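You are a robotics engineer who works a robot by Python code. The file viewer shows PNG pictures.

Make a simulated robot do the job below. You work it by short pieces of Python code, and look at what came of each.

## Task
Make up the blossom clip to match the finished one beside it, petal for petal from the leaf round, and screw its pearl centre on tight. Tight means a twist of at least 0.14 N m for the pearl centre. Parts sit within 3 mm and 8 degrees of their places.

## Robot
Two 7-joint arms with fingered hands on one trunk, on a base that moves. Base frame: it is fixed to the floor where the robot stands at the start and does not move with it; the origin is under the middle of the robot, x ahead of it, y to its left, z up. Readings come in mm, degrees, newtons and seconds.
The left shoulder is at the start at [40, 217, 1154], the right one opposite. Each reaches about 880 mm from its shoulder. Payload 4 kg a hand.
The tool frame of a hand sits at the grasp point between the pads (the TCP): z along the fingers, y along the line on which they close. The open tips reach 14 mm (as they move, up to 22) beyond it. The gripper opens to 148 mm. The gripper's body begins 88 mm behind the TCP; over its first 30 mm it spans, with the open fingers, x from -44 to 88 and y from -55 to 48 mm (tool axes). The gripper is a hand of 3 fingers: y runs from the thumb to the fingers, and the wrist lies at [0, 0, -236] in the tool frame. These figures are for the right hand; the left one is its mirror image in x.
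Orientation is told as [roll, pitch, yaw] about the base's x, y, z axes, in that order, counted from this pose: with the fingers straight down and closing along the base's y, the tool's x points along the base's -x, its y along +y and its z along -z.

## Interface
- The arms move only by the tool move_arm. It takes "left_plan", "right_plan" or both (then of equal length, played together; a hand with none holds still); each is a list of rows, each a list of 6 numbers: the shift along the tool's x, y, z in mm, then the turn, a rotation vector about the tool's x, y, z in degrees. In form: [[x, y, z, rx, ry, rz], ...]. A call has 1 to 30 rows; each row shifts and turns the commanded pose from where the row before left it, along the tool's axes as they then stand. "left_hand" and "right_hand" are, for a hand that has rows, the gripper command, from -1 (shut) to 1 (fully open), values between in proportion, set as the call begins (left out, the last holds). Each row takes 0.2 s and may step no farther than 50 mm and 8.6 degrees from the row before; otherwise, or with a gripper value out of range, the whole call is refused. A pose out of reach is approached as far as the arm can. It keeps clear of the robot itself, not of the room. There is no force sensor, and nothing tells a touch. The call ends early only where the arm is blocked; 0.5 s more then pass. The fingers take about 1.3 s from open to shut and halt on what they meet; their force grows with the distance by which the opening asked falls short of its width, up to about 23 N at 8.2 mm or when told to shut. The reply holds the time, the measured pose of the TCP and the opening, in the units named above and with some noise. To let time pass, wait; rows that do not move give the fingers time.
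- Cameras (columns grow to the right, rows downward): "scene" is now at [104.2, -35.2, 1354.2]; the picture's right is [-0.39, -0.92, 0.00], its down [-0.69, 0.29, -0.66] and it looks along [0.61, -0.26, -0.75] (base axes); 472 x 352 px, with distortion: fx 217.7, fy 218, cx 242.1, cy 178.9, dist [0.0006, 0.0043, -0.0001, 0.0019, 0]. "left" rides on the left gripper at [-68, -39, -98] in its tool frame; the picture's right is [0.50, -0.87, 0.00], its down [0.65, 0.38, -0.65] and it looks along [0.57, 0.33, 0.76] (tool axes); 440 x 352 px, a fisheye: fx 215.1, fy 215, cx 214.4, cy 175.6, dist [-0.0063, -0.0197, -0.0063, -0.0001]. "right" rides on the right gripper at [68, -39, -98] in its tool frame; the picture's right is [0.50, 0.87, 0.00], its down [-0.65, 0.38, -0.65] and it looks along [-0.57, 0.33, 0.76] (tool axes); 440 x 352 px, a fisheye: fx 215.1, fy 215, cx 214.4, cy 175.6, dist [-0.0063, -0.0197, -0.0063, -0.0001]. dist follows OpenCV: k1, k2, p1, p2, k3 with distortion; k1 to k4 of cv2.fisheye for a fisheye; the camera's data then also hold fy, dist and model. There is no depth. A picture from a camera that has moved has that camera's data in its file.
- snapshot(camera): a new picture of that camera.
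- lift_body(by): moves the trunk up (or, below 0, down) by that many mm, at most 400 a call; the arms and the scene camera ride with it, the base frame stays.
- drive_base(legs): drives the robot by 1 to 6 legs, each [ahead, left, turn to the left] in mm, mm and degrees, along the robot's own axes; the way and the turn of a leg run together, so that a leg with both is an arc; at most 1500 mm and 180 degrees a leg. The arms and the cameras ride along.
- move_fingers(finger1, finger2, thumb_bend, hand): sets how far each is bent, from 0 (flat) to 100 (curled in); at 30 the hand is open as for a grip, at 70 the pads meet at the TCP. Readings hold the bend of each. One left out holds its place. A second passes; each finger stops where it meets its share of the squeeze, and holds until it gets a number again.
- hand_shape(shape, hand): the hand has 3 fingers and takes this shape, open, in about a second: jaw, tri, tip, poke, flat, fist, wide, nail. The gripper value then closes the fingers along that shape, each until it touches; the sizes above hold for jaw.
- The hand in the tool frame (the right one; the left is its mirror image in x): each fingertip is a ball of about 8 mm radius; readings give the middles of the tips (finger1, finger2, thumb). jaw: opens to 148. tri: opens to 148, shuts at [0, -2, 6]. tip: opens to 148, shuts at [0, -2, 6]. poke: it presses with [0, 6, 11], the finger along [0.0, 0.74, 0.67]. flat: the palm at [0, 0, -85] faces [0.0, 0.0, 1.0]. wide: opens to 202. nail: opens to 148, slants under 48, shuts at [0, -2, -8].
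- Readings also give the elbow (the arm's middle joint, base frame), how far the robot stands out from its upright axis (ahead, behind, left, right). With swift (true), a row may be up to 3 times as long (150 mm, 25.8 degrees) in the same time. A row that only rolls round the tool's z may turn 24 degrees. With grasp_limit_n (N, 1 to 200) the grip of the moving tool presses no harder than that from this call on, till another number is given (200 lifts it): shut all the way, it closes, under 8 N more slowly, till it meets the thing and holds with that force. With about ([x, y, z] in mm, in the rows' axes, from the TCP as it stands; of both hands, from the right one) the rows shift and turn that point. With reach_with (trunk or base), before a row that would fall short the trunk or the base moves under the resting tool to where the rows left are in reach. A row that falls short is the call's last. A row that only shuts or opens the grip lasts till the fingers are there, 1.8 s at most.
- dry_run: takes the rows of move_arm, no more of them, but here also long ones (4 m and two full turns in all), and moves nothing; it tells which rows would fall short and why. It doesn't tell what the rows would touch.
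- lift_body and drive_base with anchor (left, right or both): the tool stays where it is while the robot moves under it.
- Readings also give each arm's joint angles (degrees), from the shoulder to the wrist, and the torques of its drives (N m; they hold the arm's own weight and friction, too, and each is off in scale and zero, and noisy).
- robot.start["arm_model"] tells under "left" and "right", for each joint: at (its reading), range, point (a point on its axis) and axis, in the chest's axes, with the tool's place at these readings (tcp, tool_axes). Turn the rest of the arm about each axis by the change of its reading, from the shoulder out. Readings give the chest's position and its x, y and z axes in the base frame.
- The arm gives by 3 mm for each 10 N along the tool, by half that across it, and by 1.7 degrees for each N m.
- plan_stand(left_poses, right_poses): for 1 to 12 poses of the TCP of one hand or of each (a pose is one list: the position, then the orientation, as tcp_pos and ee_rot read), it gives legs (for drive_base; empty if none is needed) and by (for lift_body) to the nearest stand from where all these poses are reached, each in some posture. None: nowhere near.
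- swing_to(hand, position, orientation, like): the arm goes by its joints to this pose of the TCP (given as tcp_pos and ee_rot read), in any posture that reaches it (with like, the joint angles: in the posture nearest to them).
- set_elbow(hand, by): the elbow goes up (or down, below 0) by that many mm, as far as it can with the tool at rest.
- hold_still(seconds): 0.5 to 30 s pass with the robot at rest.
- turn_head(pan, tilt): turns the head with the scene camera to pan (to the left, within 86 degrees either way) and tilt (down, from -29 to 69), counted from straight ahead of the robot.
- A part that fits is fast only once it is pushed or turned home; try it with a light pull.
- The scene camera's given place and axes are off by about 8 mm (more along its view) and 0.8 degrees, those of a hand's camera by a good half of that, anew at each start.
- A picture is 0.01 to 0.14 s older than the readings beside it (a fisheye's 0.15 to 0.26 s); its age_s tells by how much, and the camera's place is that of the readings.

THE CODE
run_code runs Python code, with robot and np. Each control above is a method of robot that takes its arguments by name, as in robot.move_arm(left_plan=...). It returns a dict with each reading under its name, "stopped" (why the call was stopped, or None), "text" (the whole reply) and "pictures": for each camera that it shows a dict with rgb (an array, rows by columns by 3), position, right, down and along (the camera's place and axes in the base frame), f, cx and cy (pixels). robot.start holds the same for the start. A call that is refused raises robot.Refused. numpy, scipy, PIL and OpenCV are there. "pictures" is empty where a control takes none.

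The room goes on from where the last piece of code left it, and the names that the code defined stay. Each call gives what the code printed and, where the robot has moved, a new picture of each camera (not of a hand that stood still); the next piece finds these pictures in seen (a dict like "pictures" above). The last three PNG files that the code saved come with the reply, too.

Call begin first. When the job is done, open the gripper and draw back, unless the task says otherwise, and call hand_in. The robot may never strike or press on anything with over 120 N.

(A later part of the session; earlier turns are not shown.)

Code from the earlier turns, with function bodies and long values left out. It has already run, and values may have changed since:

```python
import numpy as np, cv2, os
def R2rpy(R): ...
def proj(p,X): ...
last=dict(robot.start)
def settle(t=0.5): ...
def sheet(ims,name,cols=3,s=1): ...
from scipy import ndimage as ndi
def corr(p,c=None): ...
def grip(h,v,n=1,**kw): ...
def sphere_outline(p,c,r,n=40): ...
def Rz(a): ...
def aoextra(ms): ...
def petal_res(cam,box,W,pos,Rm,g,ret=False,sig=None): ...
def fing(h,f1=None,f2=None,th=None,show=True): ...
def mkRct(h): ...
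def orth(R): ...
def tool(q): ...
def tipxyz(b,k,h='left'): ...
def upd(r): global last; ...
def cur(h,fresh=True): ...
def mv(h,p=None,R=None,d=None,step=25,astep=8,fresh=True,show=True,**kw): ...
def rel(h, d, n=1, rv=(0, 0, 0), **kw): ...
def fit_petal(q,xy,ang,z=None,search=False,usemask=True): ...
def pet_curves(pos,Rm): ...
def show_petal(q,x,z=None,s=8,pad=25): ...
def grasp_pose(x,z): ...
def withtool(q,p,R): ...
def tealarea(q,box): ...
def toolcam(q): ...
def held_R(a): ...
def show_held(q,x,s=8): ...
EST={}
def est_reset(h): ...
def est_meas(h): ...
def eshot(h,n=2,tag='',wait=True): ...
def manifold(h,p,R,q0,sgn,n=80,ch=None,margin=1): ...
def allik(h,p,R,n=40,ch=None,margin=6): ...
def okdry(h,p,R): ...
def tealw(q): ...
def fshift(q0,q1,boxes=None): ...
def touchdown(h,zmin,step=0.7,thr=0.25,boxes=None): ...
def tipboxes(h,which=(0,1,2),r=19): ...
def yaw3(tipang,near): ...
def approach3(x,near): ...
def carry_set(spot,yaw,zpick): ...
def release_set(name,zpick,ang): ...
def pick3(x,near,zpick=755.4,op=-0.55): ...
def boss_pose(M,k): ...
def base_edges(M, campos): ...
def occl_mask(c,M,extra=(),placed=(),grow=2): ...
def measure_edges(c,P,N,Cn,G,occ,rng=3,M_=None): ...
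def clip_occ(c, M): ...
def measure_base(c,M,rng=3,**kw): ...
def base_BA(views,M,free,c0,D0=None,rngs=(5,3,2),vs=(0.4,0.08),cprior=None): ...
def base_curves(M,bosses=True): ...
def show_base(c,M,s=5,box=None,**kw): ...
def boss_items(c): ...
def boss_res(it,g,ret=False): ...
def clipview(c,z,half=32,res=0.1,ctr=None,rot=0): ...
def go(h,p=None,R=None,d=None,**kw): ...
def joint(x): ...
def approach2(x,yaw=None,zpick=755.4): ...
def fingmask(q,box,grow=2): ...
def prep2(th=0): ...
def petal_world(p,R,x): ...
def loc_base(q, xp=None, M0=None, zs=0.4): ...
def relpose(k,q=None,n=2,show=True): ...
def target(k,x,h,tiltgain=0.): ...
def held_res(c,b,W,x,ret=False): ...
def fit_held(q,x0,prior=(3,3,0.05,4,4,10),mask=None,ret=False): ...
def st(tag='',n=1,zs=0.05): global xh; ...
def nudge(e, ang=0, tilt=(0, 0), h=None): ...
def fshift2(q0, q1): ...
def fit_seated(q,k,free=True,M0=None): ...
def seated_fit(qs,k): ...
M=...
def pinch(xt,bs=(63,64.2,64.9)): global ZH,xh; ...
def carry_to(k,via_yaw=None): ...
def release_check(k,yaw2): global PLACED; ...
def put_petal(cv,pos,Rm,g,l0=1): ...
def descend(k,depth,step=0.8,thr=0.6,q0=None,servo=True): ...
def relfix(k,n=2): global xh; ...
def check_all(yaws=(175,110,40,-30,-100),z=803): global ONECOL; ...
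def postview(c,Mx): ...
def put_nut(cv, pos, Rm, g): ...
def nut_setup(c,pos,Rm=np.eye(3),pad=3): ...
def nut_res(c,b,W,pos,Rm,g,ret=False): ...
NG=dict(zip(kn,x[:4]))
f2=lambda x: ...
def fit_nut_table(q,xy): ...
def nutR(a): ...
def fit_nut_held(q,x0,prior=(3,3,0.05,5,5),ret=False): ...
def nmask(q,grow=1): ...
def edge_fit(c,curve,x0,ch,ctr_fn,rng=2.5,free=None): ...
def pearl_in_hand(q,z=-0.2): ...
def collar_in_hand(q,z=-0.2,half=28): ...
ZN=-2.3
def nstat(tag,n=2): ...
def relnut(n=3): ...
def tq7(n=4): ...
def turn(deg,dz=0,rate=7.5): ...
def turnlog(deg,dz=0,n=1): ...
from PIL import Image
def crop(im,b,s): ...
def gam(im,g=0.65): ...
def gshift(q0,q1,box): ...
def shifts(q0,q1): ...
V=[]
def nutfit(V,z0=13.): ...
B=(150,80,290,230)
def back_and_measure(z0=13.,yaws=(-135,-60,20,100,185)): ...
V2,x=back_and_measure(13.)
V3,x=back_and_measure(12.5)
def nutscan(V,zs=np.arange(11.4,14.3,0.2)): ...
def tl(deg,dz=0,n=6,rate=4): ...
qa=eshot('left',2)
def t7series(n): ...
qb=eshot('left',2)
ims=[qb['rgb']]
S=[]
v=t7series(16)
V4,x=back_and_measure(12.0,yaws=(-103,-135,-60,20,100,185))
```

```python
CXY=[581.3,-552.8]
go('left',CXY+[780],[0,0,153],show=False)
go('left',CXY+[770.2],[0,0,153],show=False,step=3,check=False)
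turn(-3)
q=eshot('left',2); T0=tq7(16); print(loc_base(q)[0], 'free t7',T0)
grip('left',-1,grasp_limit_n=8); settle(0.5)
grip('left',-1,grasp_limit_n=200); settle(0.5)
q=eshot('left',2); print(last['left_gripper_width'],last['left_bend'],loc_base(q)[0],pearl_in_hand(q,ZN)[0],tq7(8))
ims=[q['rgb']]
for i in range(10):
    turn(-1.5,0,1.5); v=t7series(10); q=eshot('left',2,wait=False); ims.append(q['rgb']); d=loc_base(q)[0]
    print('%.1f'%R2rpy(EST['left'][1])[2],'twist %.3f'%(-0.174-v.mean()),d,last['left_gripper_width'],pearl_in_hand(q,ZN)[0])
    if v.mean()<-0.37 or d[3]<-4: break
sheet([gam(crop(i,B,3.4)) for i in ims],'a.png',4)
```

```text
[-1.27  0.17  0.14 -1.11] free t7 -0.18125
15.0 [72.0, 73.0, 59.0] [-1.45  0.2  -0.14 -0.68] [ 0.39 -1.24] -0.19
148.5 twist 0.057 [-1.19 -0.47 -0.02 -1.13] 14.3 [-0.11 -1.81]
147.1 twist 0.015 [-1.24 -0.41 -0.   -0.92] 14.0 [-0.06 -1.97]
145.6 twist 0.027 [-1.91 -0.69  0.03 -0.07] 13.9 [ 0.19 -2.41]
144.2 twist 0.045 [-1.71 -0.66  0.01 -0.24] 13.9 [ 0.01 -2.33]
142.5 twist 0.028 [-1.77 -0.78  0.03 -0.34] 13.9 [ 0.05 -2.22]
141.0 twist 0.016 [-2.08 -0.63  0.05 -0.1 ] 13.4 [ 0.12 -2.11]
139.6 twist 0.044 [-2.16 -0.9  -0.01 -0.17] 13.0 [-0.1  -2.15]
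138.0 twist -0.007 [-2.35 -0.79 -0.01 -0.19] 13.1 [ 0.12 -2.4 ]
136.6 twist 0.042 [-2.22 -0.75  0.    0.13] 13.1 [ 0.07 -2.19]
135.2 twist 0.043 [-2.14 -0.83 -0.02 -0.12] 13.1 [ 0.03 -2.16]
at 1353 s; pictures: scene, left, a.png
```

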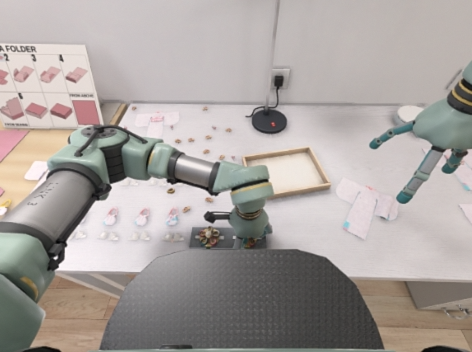

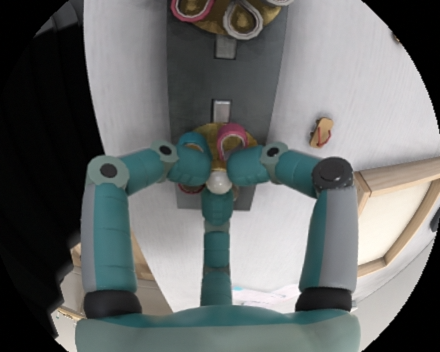

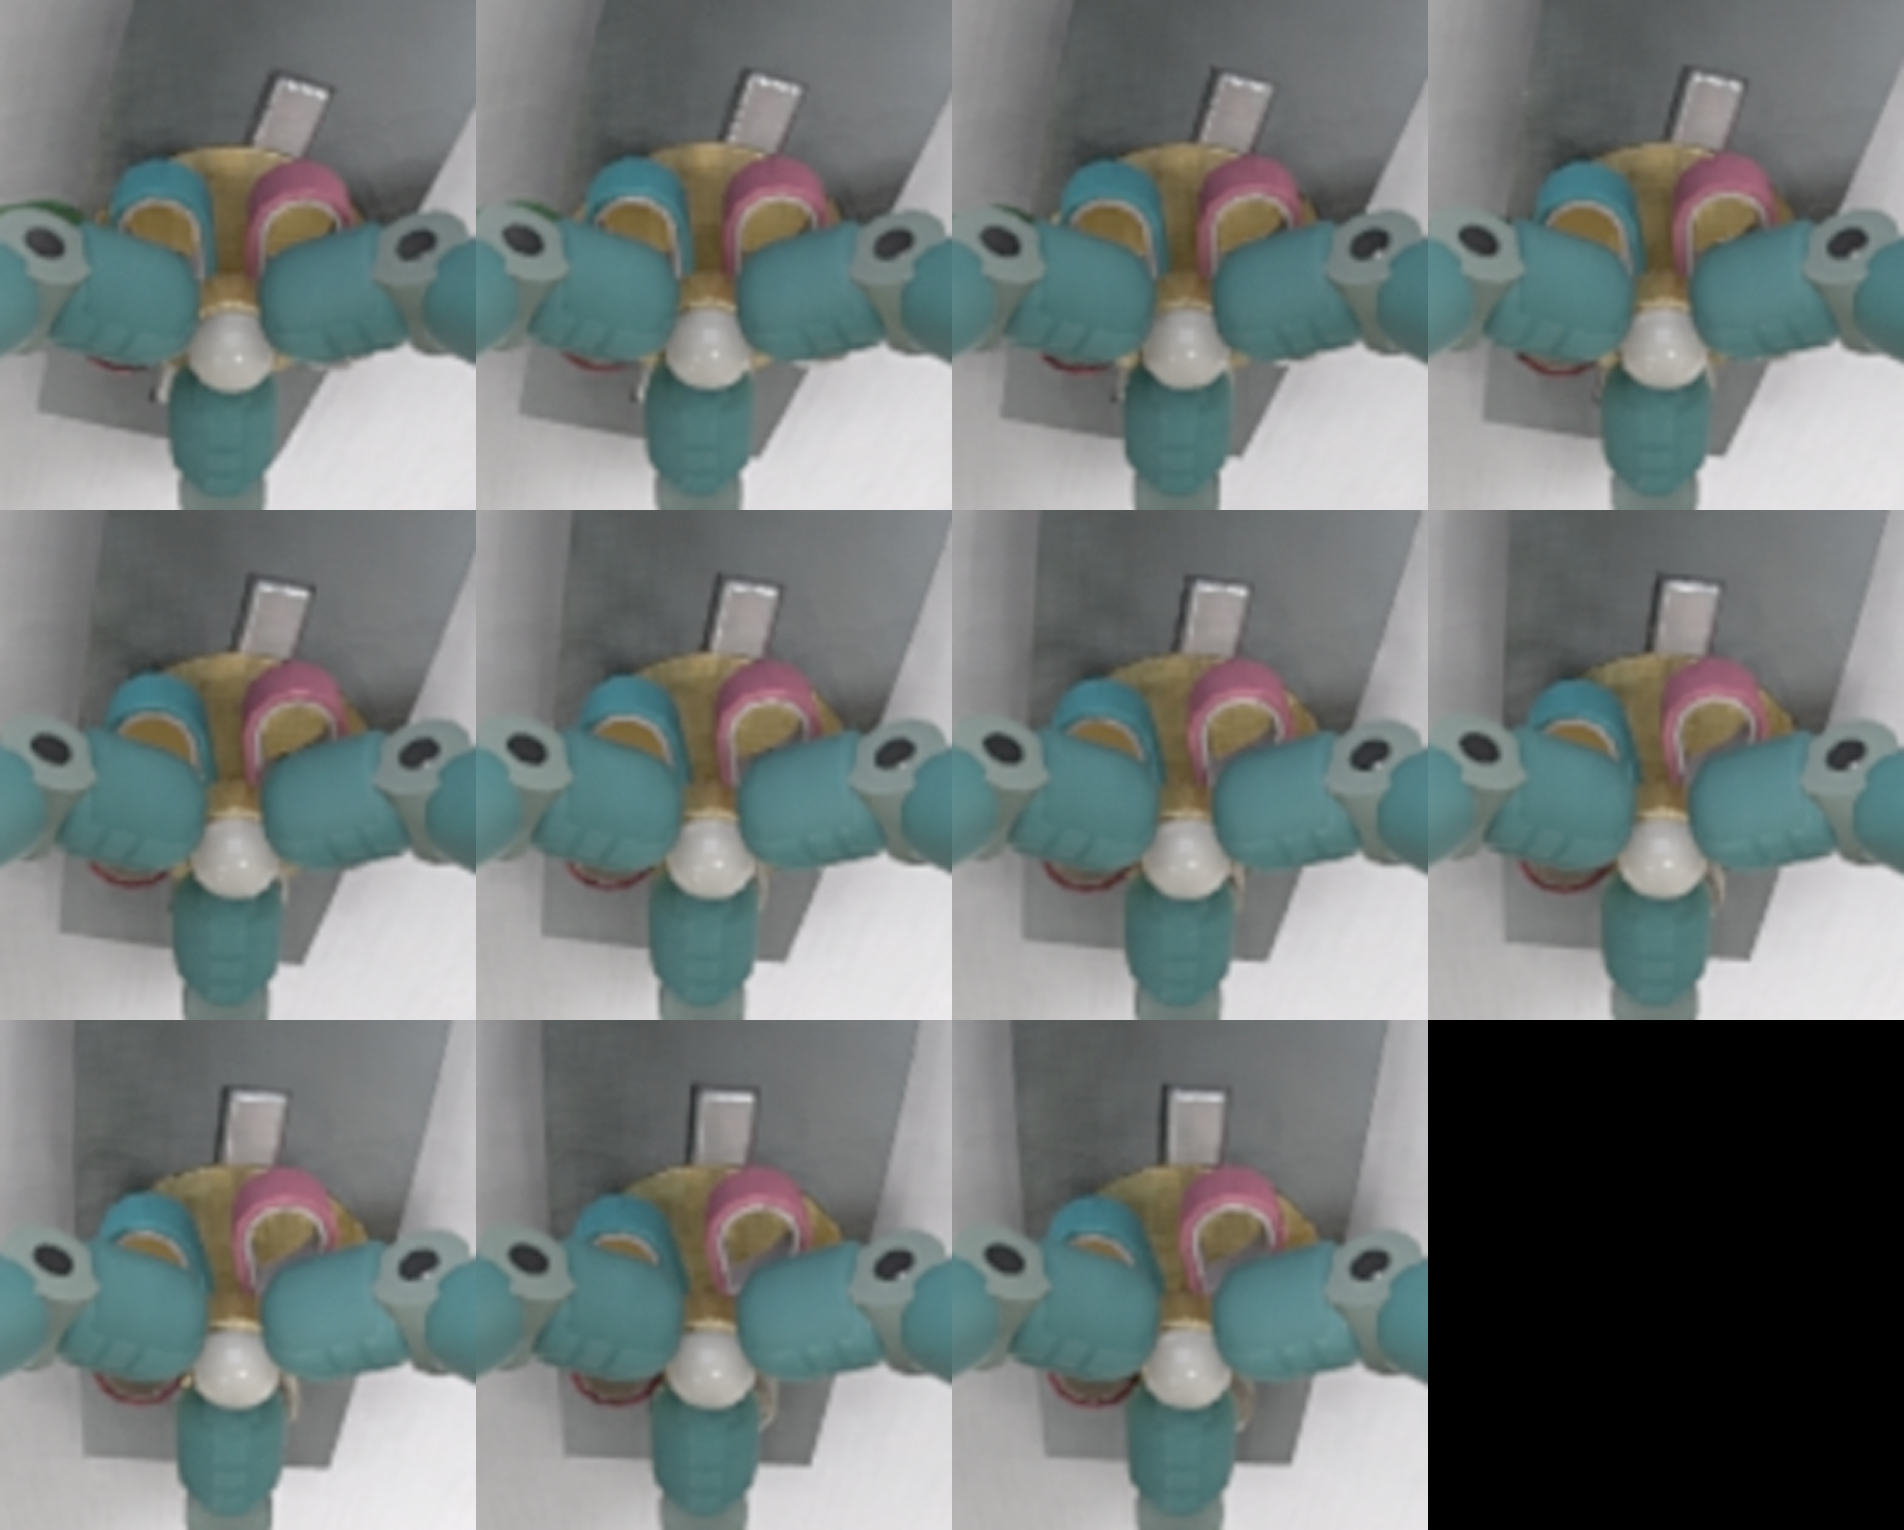

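```python
def mshift(a,b,mask):
    a=cv2.GaussianBlur(a.astype(np.float32),(0,0),0.7); b=cv2.GaussianBlur(b.astype(np.float32),(0,0),0.7)
    yy,xx=np.mgrid[:a.shape[0],:a.shape[1]].astype(np.float32); d=np.zeros(2); w=None
    for it in range(15):
        bb=ndi.shift(b,(-d[1],-d[0],0),order=3,mode='nearest') ; m=(a+bb)/2
        gy=np.gradient(m,axis=0)[mask]; gx=np.gradient(m,axis=1)[mask]; mm=m[mask]; r=(a-bb)[mask].ravel()
        A=np.c_[gx.ravel(),gy.ravel(),mm.ravel(),np.ones(mm.size),np.hypot(gx,gy).ravel()*0]
        ww=np.ones(len(r)) if w is None else w
        s=np.linalg.lstsq(A*ww[:,None],r*ww,rcond=None)[0]; d+=s[:2]; e=r-A@s; w=np.sqrt(np.minimum(1,4/np.maximum(np.abs(e),1e-3)))
    return d
def dheight(qa,qb,zn=12.3):
    da=loc_base(qa)[0]; db=loc_base(qb)[0]; ca=corr(qa); ca=dict(ca,position=ca['position']+da[:3]); cb=corr(qb); cb=dict(cb,position=cb['position']+db[:3])
    c0=np.array([M['cx'],M['cy'],M['zd']]); X=c0+[0,0,zn+NG['hc']]; u=proj(ca,X)
    x0,y0=int(u[0])-45,int(u[1])-50; s=np.s_[y0:y0+80,x0:x0+90]; yy,xx=np.mgrid[y0:y0+80,x0:x0+90]
    rp=np.linalg.norm(proj(ca,sphere_outline(ca,X,NG['Rp']))-u,axis=1).mean(); rr=np.hypot(xx-u[0],yy-u[1])
    m1=(rr<rp+1.5)&(rr>rp-3)&(yy<u[1]+2)
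    # petals on the camera's side
    az=np.degrees(np.arctan2(*(ca['position']-c0)[[1,0]])); P=c0+np.r_[17*np.cos(np.radians(az)),17*np.sin(np.radians(az)),9]; v=proj(ca,P)
    m2=(np.abs(xx-v[0])<27)&(yy<v[1]+4)&(yy>v[1]-16)
    s1=mshift(qa['rgb'][s],qb['rgb'][s],m1); s2=mshift(qa['rgb'][s],qb['rgb'][s],m2)
    e=(s1-(proj(cb,X)-u))-(s2-(proj(cb,P)-v)); k=(proj(ca,X+[0,0,1])-u)[1]
    return e[1]/k
for n,(a,b) in dict(s2=(V,V2),s3=(V2,V3),s4=(V3,V4[1:])).items():
    z=np.array([dheight(p,q) for p,q in zip(a,b)]); print(n,np.round(z,2),'mean %.3f'%z.mean())
```

```text
s2 [-0.75 -0.55  0.08 -0.1  -0.65] mean -0.393
s3 [-0.54 -0.86 -0.8  -1.14 -1.  ] mean -0.867
s4 [ 0.16 -0.13 -0.21 -0.73 -0.12] mean -0.207
at 1353 s; pictures: none, as the robot has not moved
```

```python
grip('left',-0.62); settle(0.5)
go('left',CXY+[778],show=False,check=False)
go('left',CXY+[778],[0,0,190],show=False)
q=eshot('left',2); d=loc_base(q)[0]; print(d)
CXY=[M['cx']-d[0],M['cy']-d[1]]
go('left',CXY+[770.2],[0,0,190],show=False,step=3,check=False)
turn(-3)
q=eshot('left',2); print(CXY,loc_base(q)[0], pearl_in_hand(q,ZN)[0])
grip('left',-1,grasp_limit_n=10); settle(0.5)
ims=[]
for i in range(12):
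    q,t,d=tl(-29 if i else -3,0,n=8,rate=5)
    ims.append(q['rgb'])
    if t<-0.33: break
sheet([gam(crop(i,B,3.4)) for i in ims],'a.png',4)
```

```text
[-1.5  -0.42 -0.71 -0.5 ]
[np.float64(582.0864231287552), np.float64(-552.2987678044664)] [-1.94 -0.85 -0.42 -0.42] [0.05 0.15]
yaw -176 z 770.3 nut [ 0.53 -0.21] tool-post [-0.09 -0.62] dz -1.0 clipturn -1.18 res 0.20 pad 0.46 w 14.9 t7 -0.222 [72.0, 72.0, 59.0]
yaw 155 z 770.1 nut [ 0.45 -0.78] tool-post [-0.33 -0.35] dz -0.2 clipturn -1.20 res 0.11 pad 0.46 w 15.1 t7 -0.221 [72.0, 72.0, 59.0]
yaw 126 z 770.4 nut [0.84 0.03] tool-post [-0.51  1.02] dz 0.0 clipturn -0.96 res 0.20 pad 0.44 w 14.3 t7 -0.249 [72.0, 72.0, 60.0]
yaw 97 z 769.7 nut [1.03 0.41] tool-post [0.4  1.18] dz 0.2 clipturn -1.35 res 0.13 pad 0.31 w 14.7 t7 -0.274 [72.0, 72.0, 60.0]
yaw 68 z 770.1 nut [-0.56 -1.83] tool-post [-1.02  0.03] dz -0.9 clipturn 0.14 res 0.24 pad 0.39 w 14.9 t7 -0.256 [73.0, 72.0, 59.0]
yaw 39 z 770.6 nut [-0.39 -0.03] tool-post [ 1.01 -0.04] dz 0.1 clipturn -3.40 res 0.11 pad 0.13 w 14.8 t7 -0.241 [72.0, 72.0, 60.0]
yaw 10 z 771.2 nut [-2.24 -1.21] tool-post [-0.65  0.38] dz -0.0 clipturn -1.31 res 0.22 pad 0.16 w 15.0 t7 -0.276 [72.0, 73.0, 60.0]
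yaw -19 z 771.7 nut [-1.71 -0.9 ] tool-post [ 0.14 -0.22] dz -0.1 clipturn -1.44 res 0.12 pad 0.55 w 14.6 t7 -0.323 [72.0, 72.0, 60.0]
yaw -48 z 771.7 nut [-1.59 -1.94] tool-post [0.85 0.49] dz -0.1 clipturn -0.66 res 0.18 pad 0.27 w 15.1 t7 -0.285 [72.0, 72.0, 59.0]
yaw -77 z 772.2 nut [-1.47 -0.38] tool-post [-0.36 -0.44] dz -0.9 clipturn -0.76 res 0.12 pad 0.67 w 15.6 t7 -0.249 [72.0, 72.0, 60.0]
yaw -106 z 772.2 nut [-1.56 -1.09] tool-post [ 0.   -0.23] dz -1.1 clipturn -0.95 res 0.13 pad 0.73 w 15.4 t7 -0.276 [72.0, 72.0, 59.0]
yaw -135 z 772.0 nut [-1.87 -1.74] tool-post [ 0.54 -0.45] dz -0.1 clipturn -0.91 res 0.10 pad 0.44 w 15.7 t7 -0.299 [72.0, 73.0, 59.0]
at 1424 s; pictures: scene, left, a.png
```

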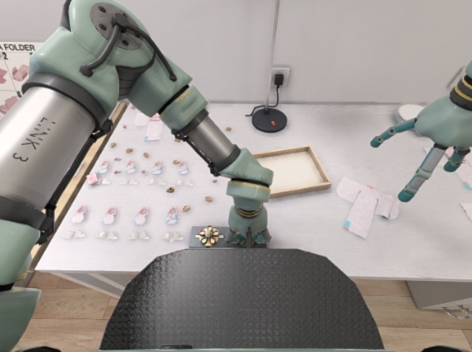

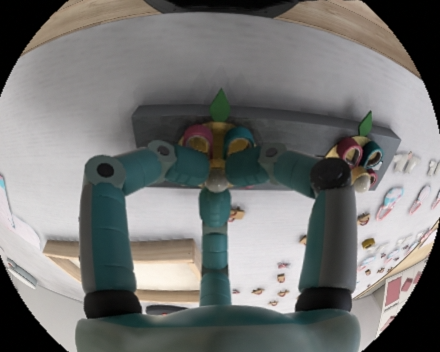

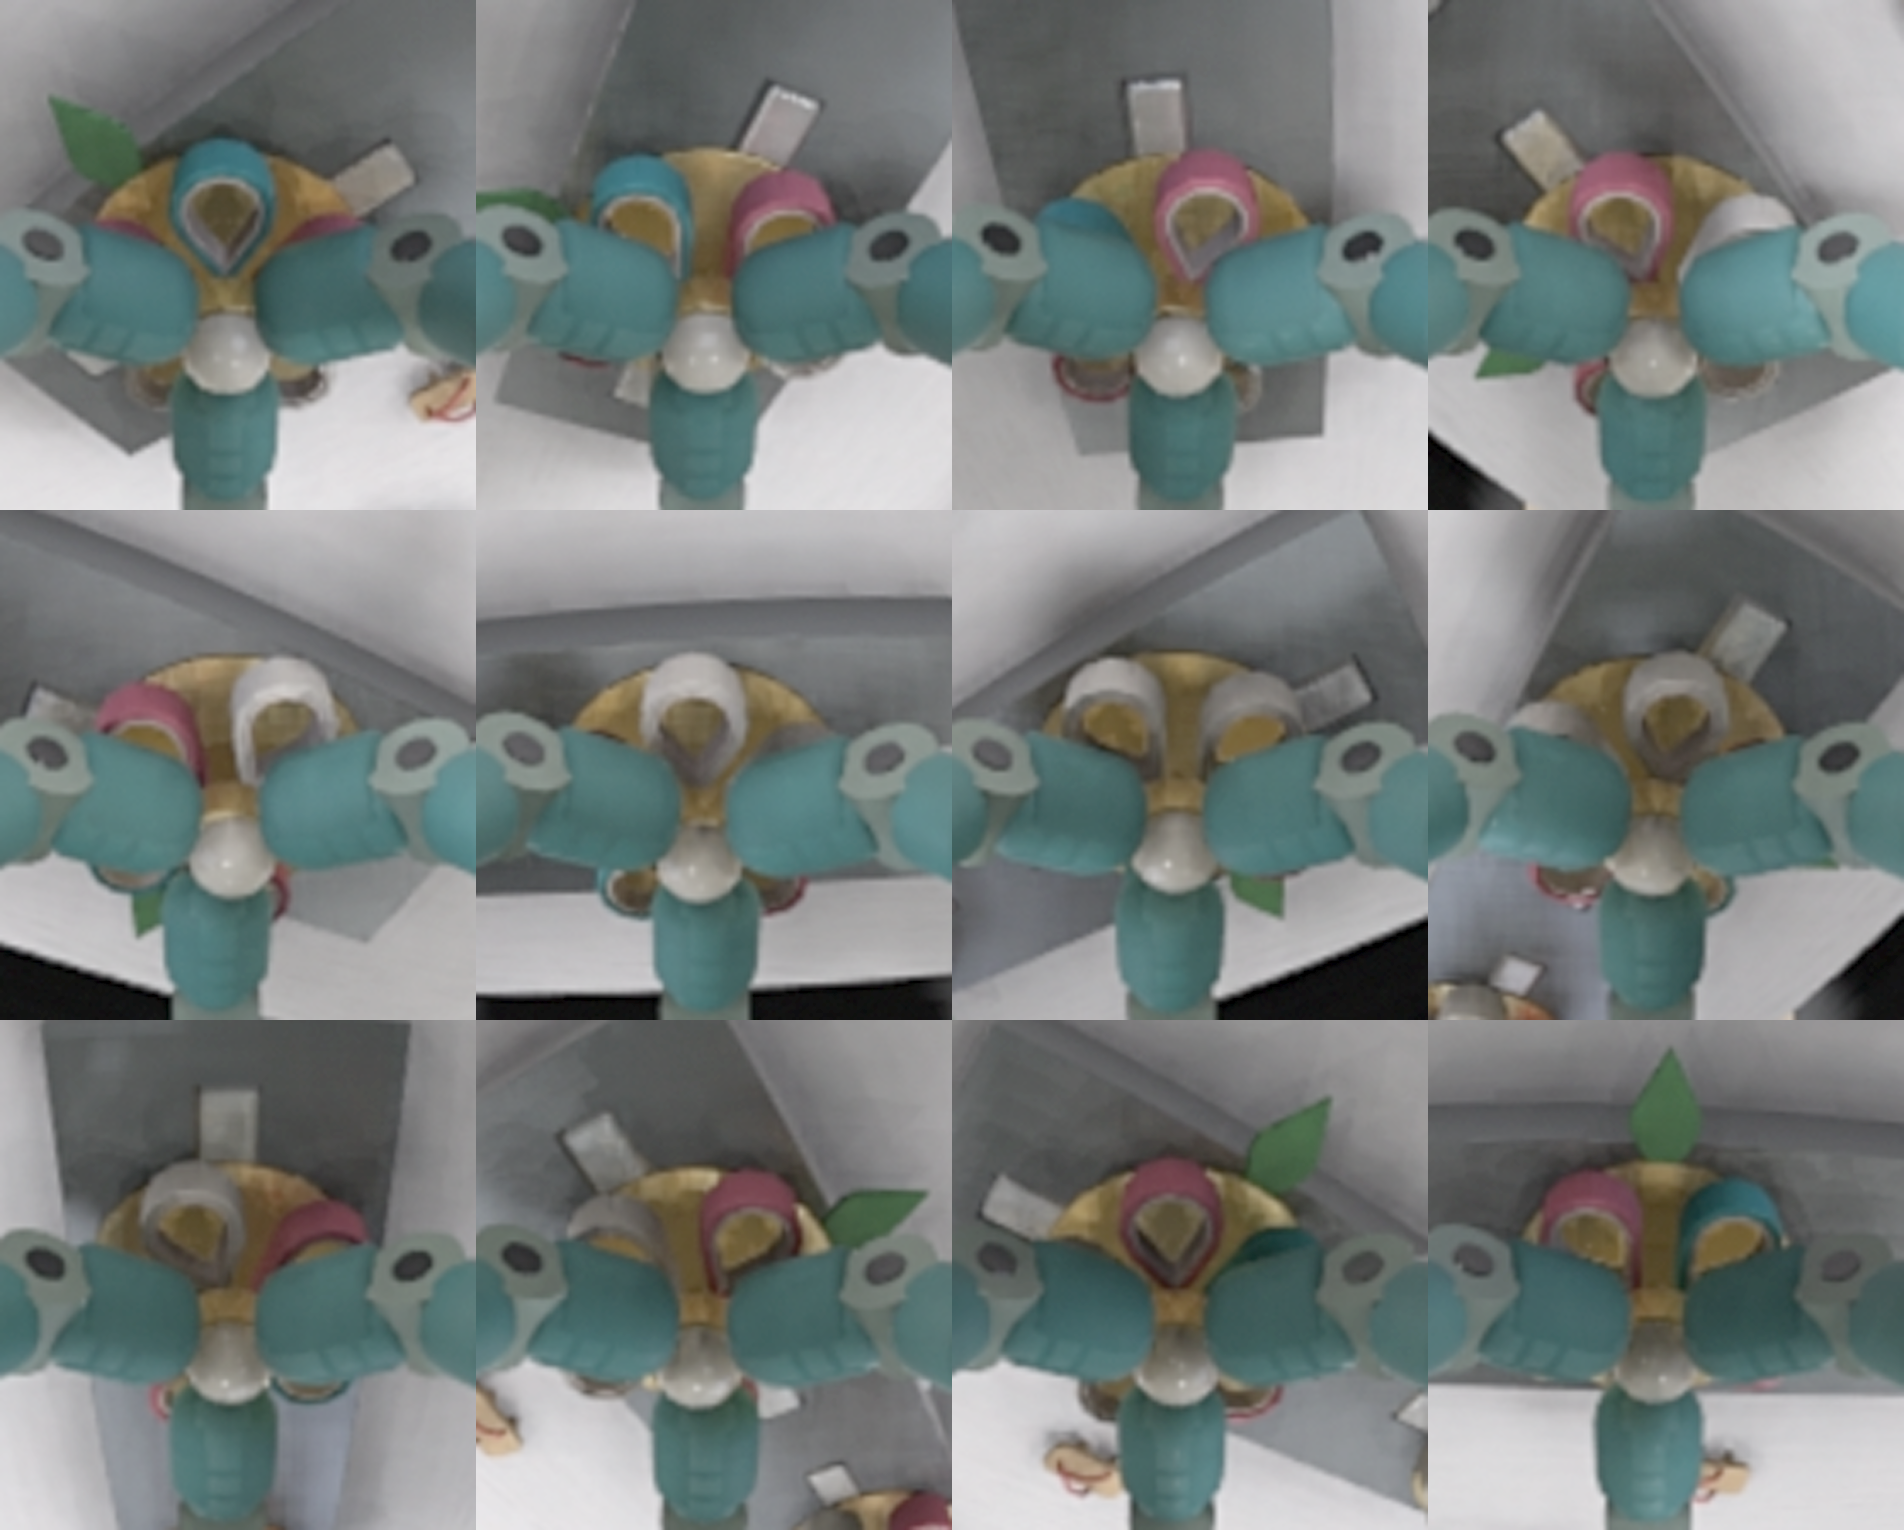

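```python
grip('left',-1,grasp_limit_n=18); settle(0.5)
q=eshot('left',2); print(last['left_gripper_width'],last['left_bend'],last['left_tcp_pos'],pearl_in_hand(q,ZN)[0],tq7(8),last['left_joint angles'])
ims=[q['rgb']]
def step(deg,n=10,dz=0):
    turn(deg,dz,min(abs(deg),4)); v=t7series(n); q=eshot('left',2,wait=False); ims.append(q['rgb']); d=loc_base(q)[0]
    print('%.1f z %.1f'%(R2rpy(EST['left'][1])[2],EST['left'][0][2]),'twist %.3f (first %.2f)'%(-0.176-v.mean(),-0.176-v[:2].mean()),d,last['left_gripper_width'],pearl_in_hand(q,ZN)[0])
    return -0.176-v.mean(),d
for i in range(6):
    t,d=step(-3.5)
    if t>0.21 or d[3]<-4: break
sheet([gam(crop(i,B,3.4)) for i in ims],'a.png',4)
```

```text
15.1 [72.0, 73.0, 59.0] [582.3, -551.6, 772.6] [-1.84 -1.8 ] -0.17 [103.6, -4.2, -133.7, 114.6, -109.9, 51.5, -137.0]
-138.6 z 771.9 twist 0.030 (first 0.05) [-0.84 -1.38 -0.05 -0.88] 14.8 [-1.61 -2.09]
-142.0 z 771.8 twist 0.102 (first 0.11) [-0.73 -2.04 -0.17 -0.38] 14.7 [-1.51 -2.19]
-145.4 z 771.7 twist 0.132 (first 0.08) [-0.78 -0.77 -0.02 -1.75] 14.3 [-1.53 -2.22]
-148.8 z 771.6 twist 0.089 (first 0.13) [-1.58 -0.79  0.04 -0.63] 14.0 [-1.19 -1.47]
-152.5 z 771.8 twist -0.053 (first 0.01) [-2.46 -0.17  0.14 -0.42] 13.7 [-0.63 -0.65]
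-156.0 z 772.0 twist -0.007 (first -0.05) [-2.86  0.07  0.33 -0.34] 13.6 [-0.6 -0.1]
at 1461 s; pictures: scene, left, a.png
```

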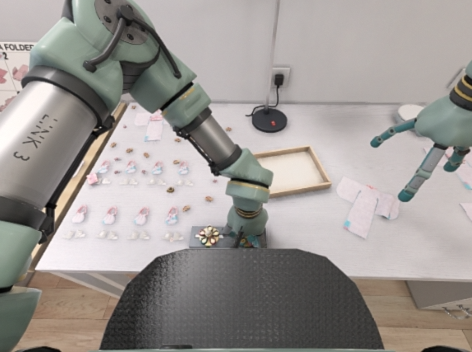

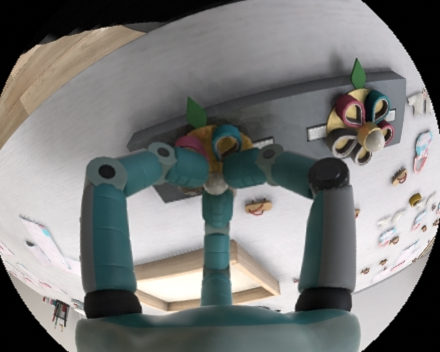

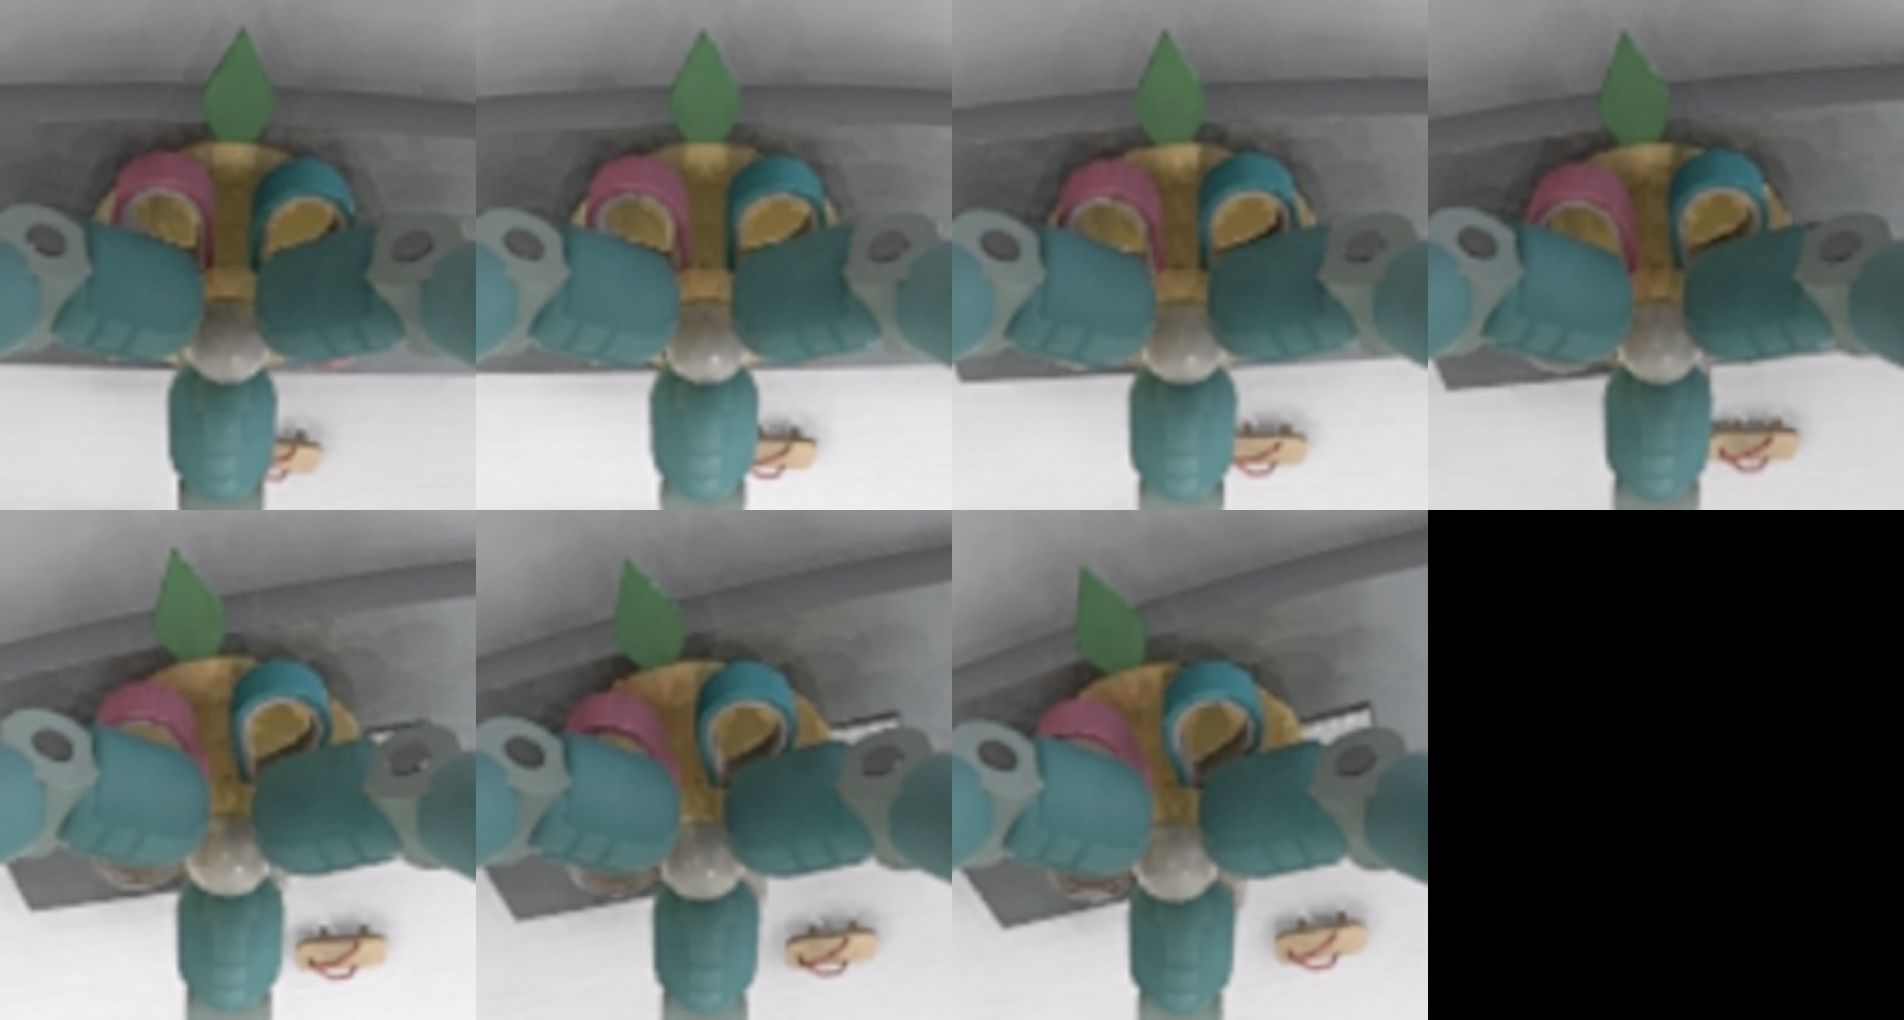

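```python
grip('left',-0.62); settle(0.5); settle(0.5)
v=[]
for i in range(6): settle(0.5); v.append(last['left_tcp_pos'])
print('released tcp',np.mean(v,0),'EST',EST['left'][0])
est_reset('left')
CXY=[582.0,-552.4]
go('left',CXY+[794],show=False,check=False)
V5=[]
for yw in (-135,-103,-60,20,100,185):
    go('left',CXY+[794],[0,0,yw],show=False); V5.append(eshot('left',3))
x,_=nutfit(V5,12.0)
print(nutscan(V5,np.arange(10.6,13.2,0.2)))
sheet([gam(crop(q['rgb'],B,3.4)) for q in V5],'a.png',3)
```

```text
released tcp [ 582.28 -551.8   771.6 ] EST [ 581.6  -552.67  772.  ]
d [-1.87 -0.84 -0.23 -0.64] [23 10 12 10] res 0.13 pad 0.26
d [-1.63 -0.6  -0.73 -0.51] [20 16 12 16] res 0.15 pad 0.87
d [-1.51 -0.8  -0.23 -0.29] [24 24 12 27] res 0.16 pad 0.63
d [-1.92 -0.63  0.07 -0.83] [19 16 12 16] res 0.12 pad 0.48
d [-1.62 -1.11 -0.03 -0.14] [19 16  0 18] res 0.13 pad 0.75
d [-1.93 -0.7  -0.1  -0.69] [20 16 12 18] res 0.12 pad 0.57
nut [ 0.03 -0.06 11.76] 7.2384762342245885 [0.02 0.03 0.04] turn -0.5173056756300106
(np.float64(11.87136376836469), array([39.7, 38.9, 38.1, 37.4, 36.8, 36.3, 36.1, 36. , 36.4, 37.1, 37.8, 38.8, 39.9]))
at 1483 s; pictures: scene, left, a.png
```

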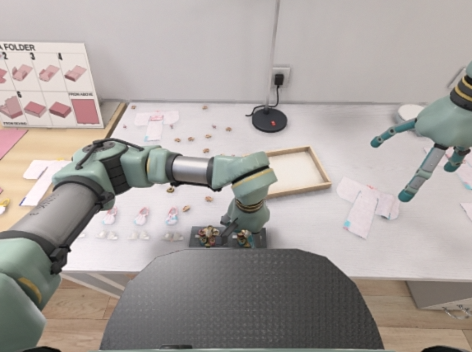

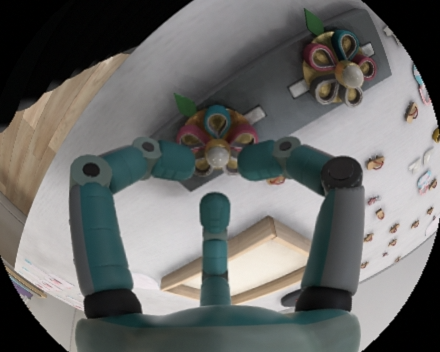

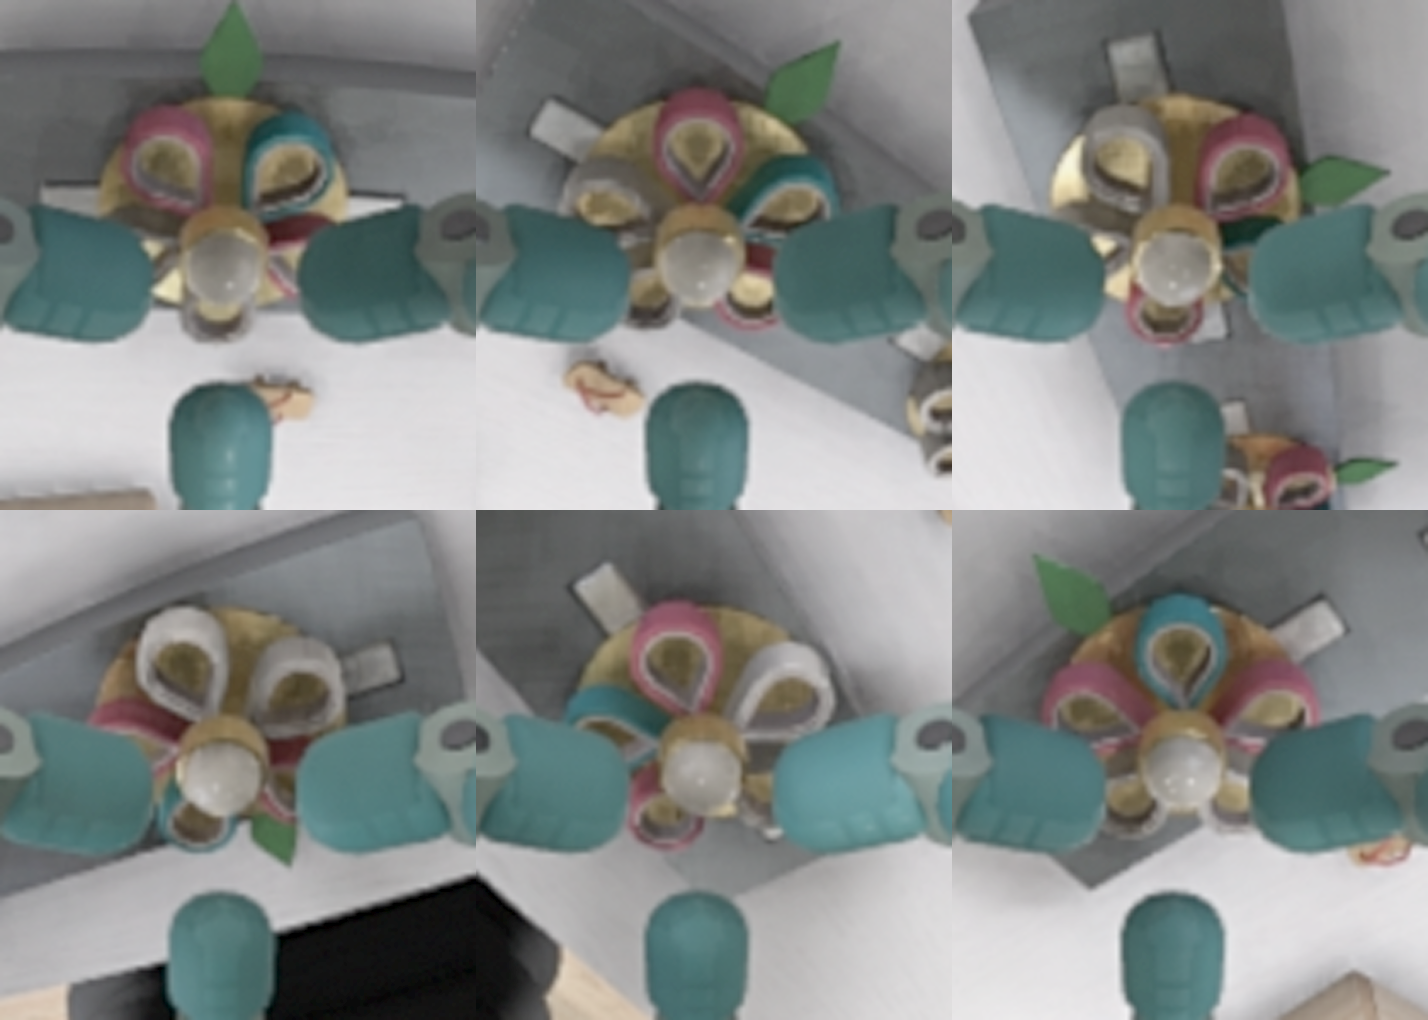

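```python
CXY=[582.3,-552.2]
go('left',CXY+[835],[0,0,185],show=False)
upd(robot.hand_shape(shape='tri',hand='left'))
for g in (-0.5,-0.62,-0.78,-0.62):
    grip('left',g); T=[]
    for i in range(5): settle(0.5); T.append(last['left_fingertips'])
    print(g,last['left_gripper_width'],np.round(np.mean(T,0),1).tolist())
go('left',CXY+[800],[0,0,185],show=False)
q=eshot('left',2); print(loc_base(q)[0])
Image.fromarray(gam(crop(q['rgb'],(120,70,320,240),5))).save('a.png')
```

```text
-0.5 37.2 [[-23.1, 14.4, 6.1], [23.2, 15.0, 5.1], [-0.2, -25.5, 5.9]]
-0.62 29.0 [[-19.7, 10.6, 4.9], [19.1, 10.9, 6.2], [-0.2, -21.9, 5.1]]
-0.78 17.5 [[-14.3, 8.4, 4.6], [14.0, 7.6, 5.6], [0.3, -16.2, 5.5]]
-0.62 29.4 [[-19.1, 11.2, 5.1], [19.3, 11.6, 6.8], [0.1, -22.0, 6.0]]
[-1.42  0.27  0.03 -0.86]
at 1502 s; pictures: scene, left, a.png
```

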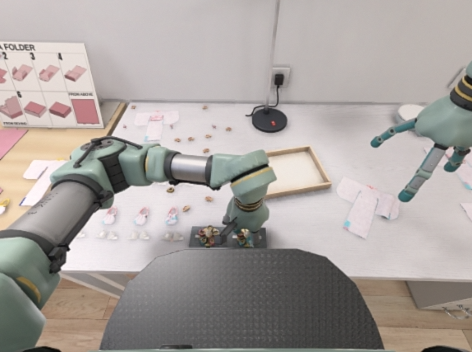

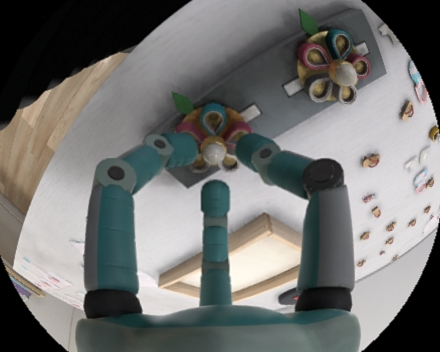

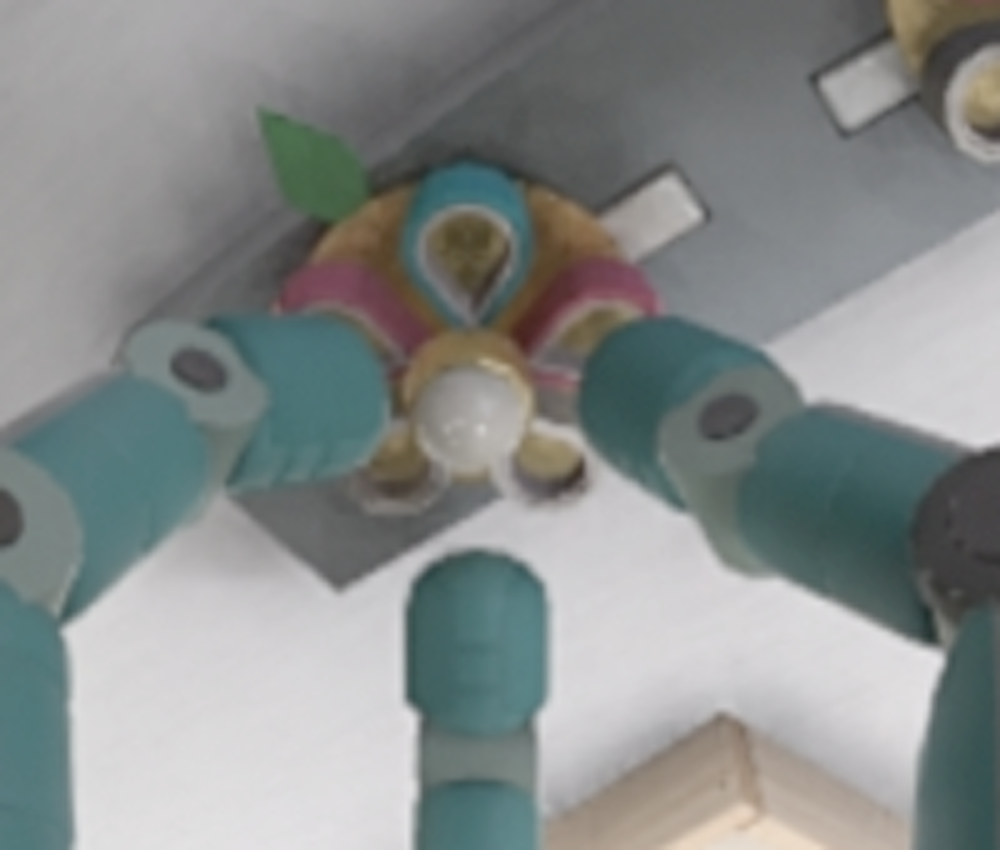

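```python
CXY=[582.1,-552.7]
go('left',CXY+[785.0],[0,0,188],show=False,step=3,check=False)
grip('left',-0.72); settle(0.5); print('w',last['left_gripper_width'])
ims=[]
for i in range(4): step(-6,n=6)
T=[]
for i in range(8): settle(0.5); T.append(last['left_tcp_pos'])
print(np.mean(T,0))
grip('left',-1,grasp_limit_n=14); settle(0.5)
print('gripped',last['left_gripper_width'],last['left_bend'],last['left_fingertips'],tq7(6))
for i in range(6):
    t,d=step(-3,n=8)
    if t>0.21 or d[3]<-4: break
sheet([gam(crop(i,B,3.4)) for i in ims],'a.png',4)
```

```text
w 21.0
-177.8 z 785.8 twist 0.009 (first 0.01) [-1.07 -0.81  0.04 -0.99] 17.7 [-2.14 -0.82]
numpy/_core/fromnumeric.py:3860: RuntimeWarning: Mean of empty slice.
  return _methods._mean(a, axis=axis, dtype=dtype,
numpy/_core/_methods.py:144: RuntimeWarning: invalid value encountered in scalar divide
  ret = ret.dtype.type(ret / rcount)
176.2 z 785.9 twist 0.002 (first 0.04) [-1.15 -0.59 -0.   -0.8 ] 17.6 [ 0.3 -0.3]
170.2 z 786.0 twist -0.013 (first 0.07) [-1.06 -0.63  0.25 -1.27] 19.4 [-1.1  -0.07]
164.3 z 786.1 twist 0.029 (first 0.05) [-0.68 -0.14  0.15 -1.34] 20.0 [-0.68 -1.02]
[ 581.42 -552.56  786.75]
gripped 13.7 [69.0, 70.0, 66.0] [[-8.6, 7.3, 4.4], [8.3, 5.0, 3.7], [0.1, -13.5, 5.7]] -0.14
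161.2 z 786.5 twist -0.007 (first -0.06) [-0.89 -1.23  1.75 -1.45] 13.8 [ 0.3 -0.3]
158.3 z 786.9 twist 0.069 (first 0.12) [-0.84 -1.39  1.24 -1.32] 14.0 [1.27 0.74]
155.2 z 787.3 twist 0.037 (first 0.07) [-0.89 -1.23  0.91 -1.42] 14.0 [1.63 0.1 ]
152.4 z 787.6 twist 0.079 (first 0.10) [-0.85 -1.    0.46 -1.38] 14.1 [ 0.3 -0.3]
149.4 z 787.8 twist 0.105 (first 0.11) [-0.84 -1.11  0.24 -1.21] 14.1 [ 0.3 -0.3]
146.3 z 787.8 twist 0.090 (first 0.07) [-0.82 -1.16  0.38 -1.15] 14.0 [ 2.8  -1.68]
at 1554 s; pictures: scene, left, a.png
```

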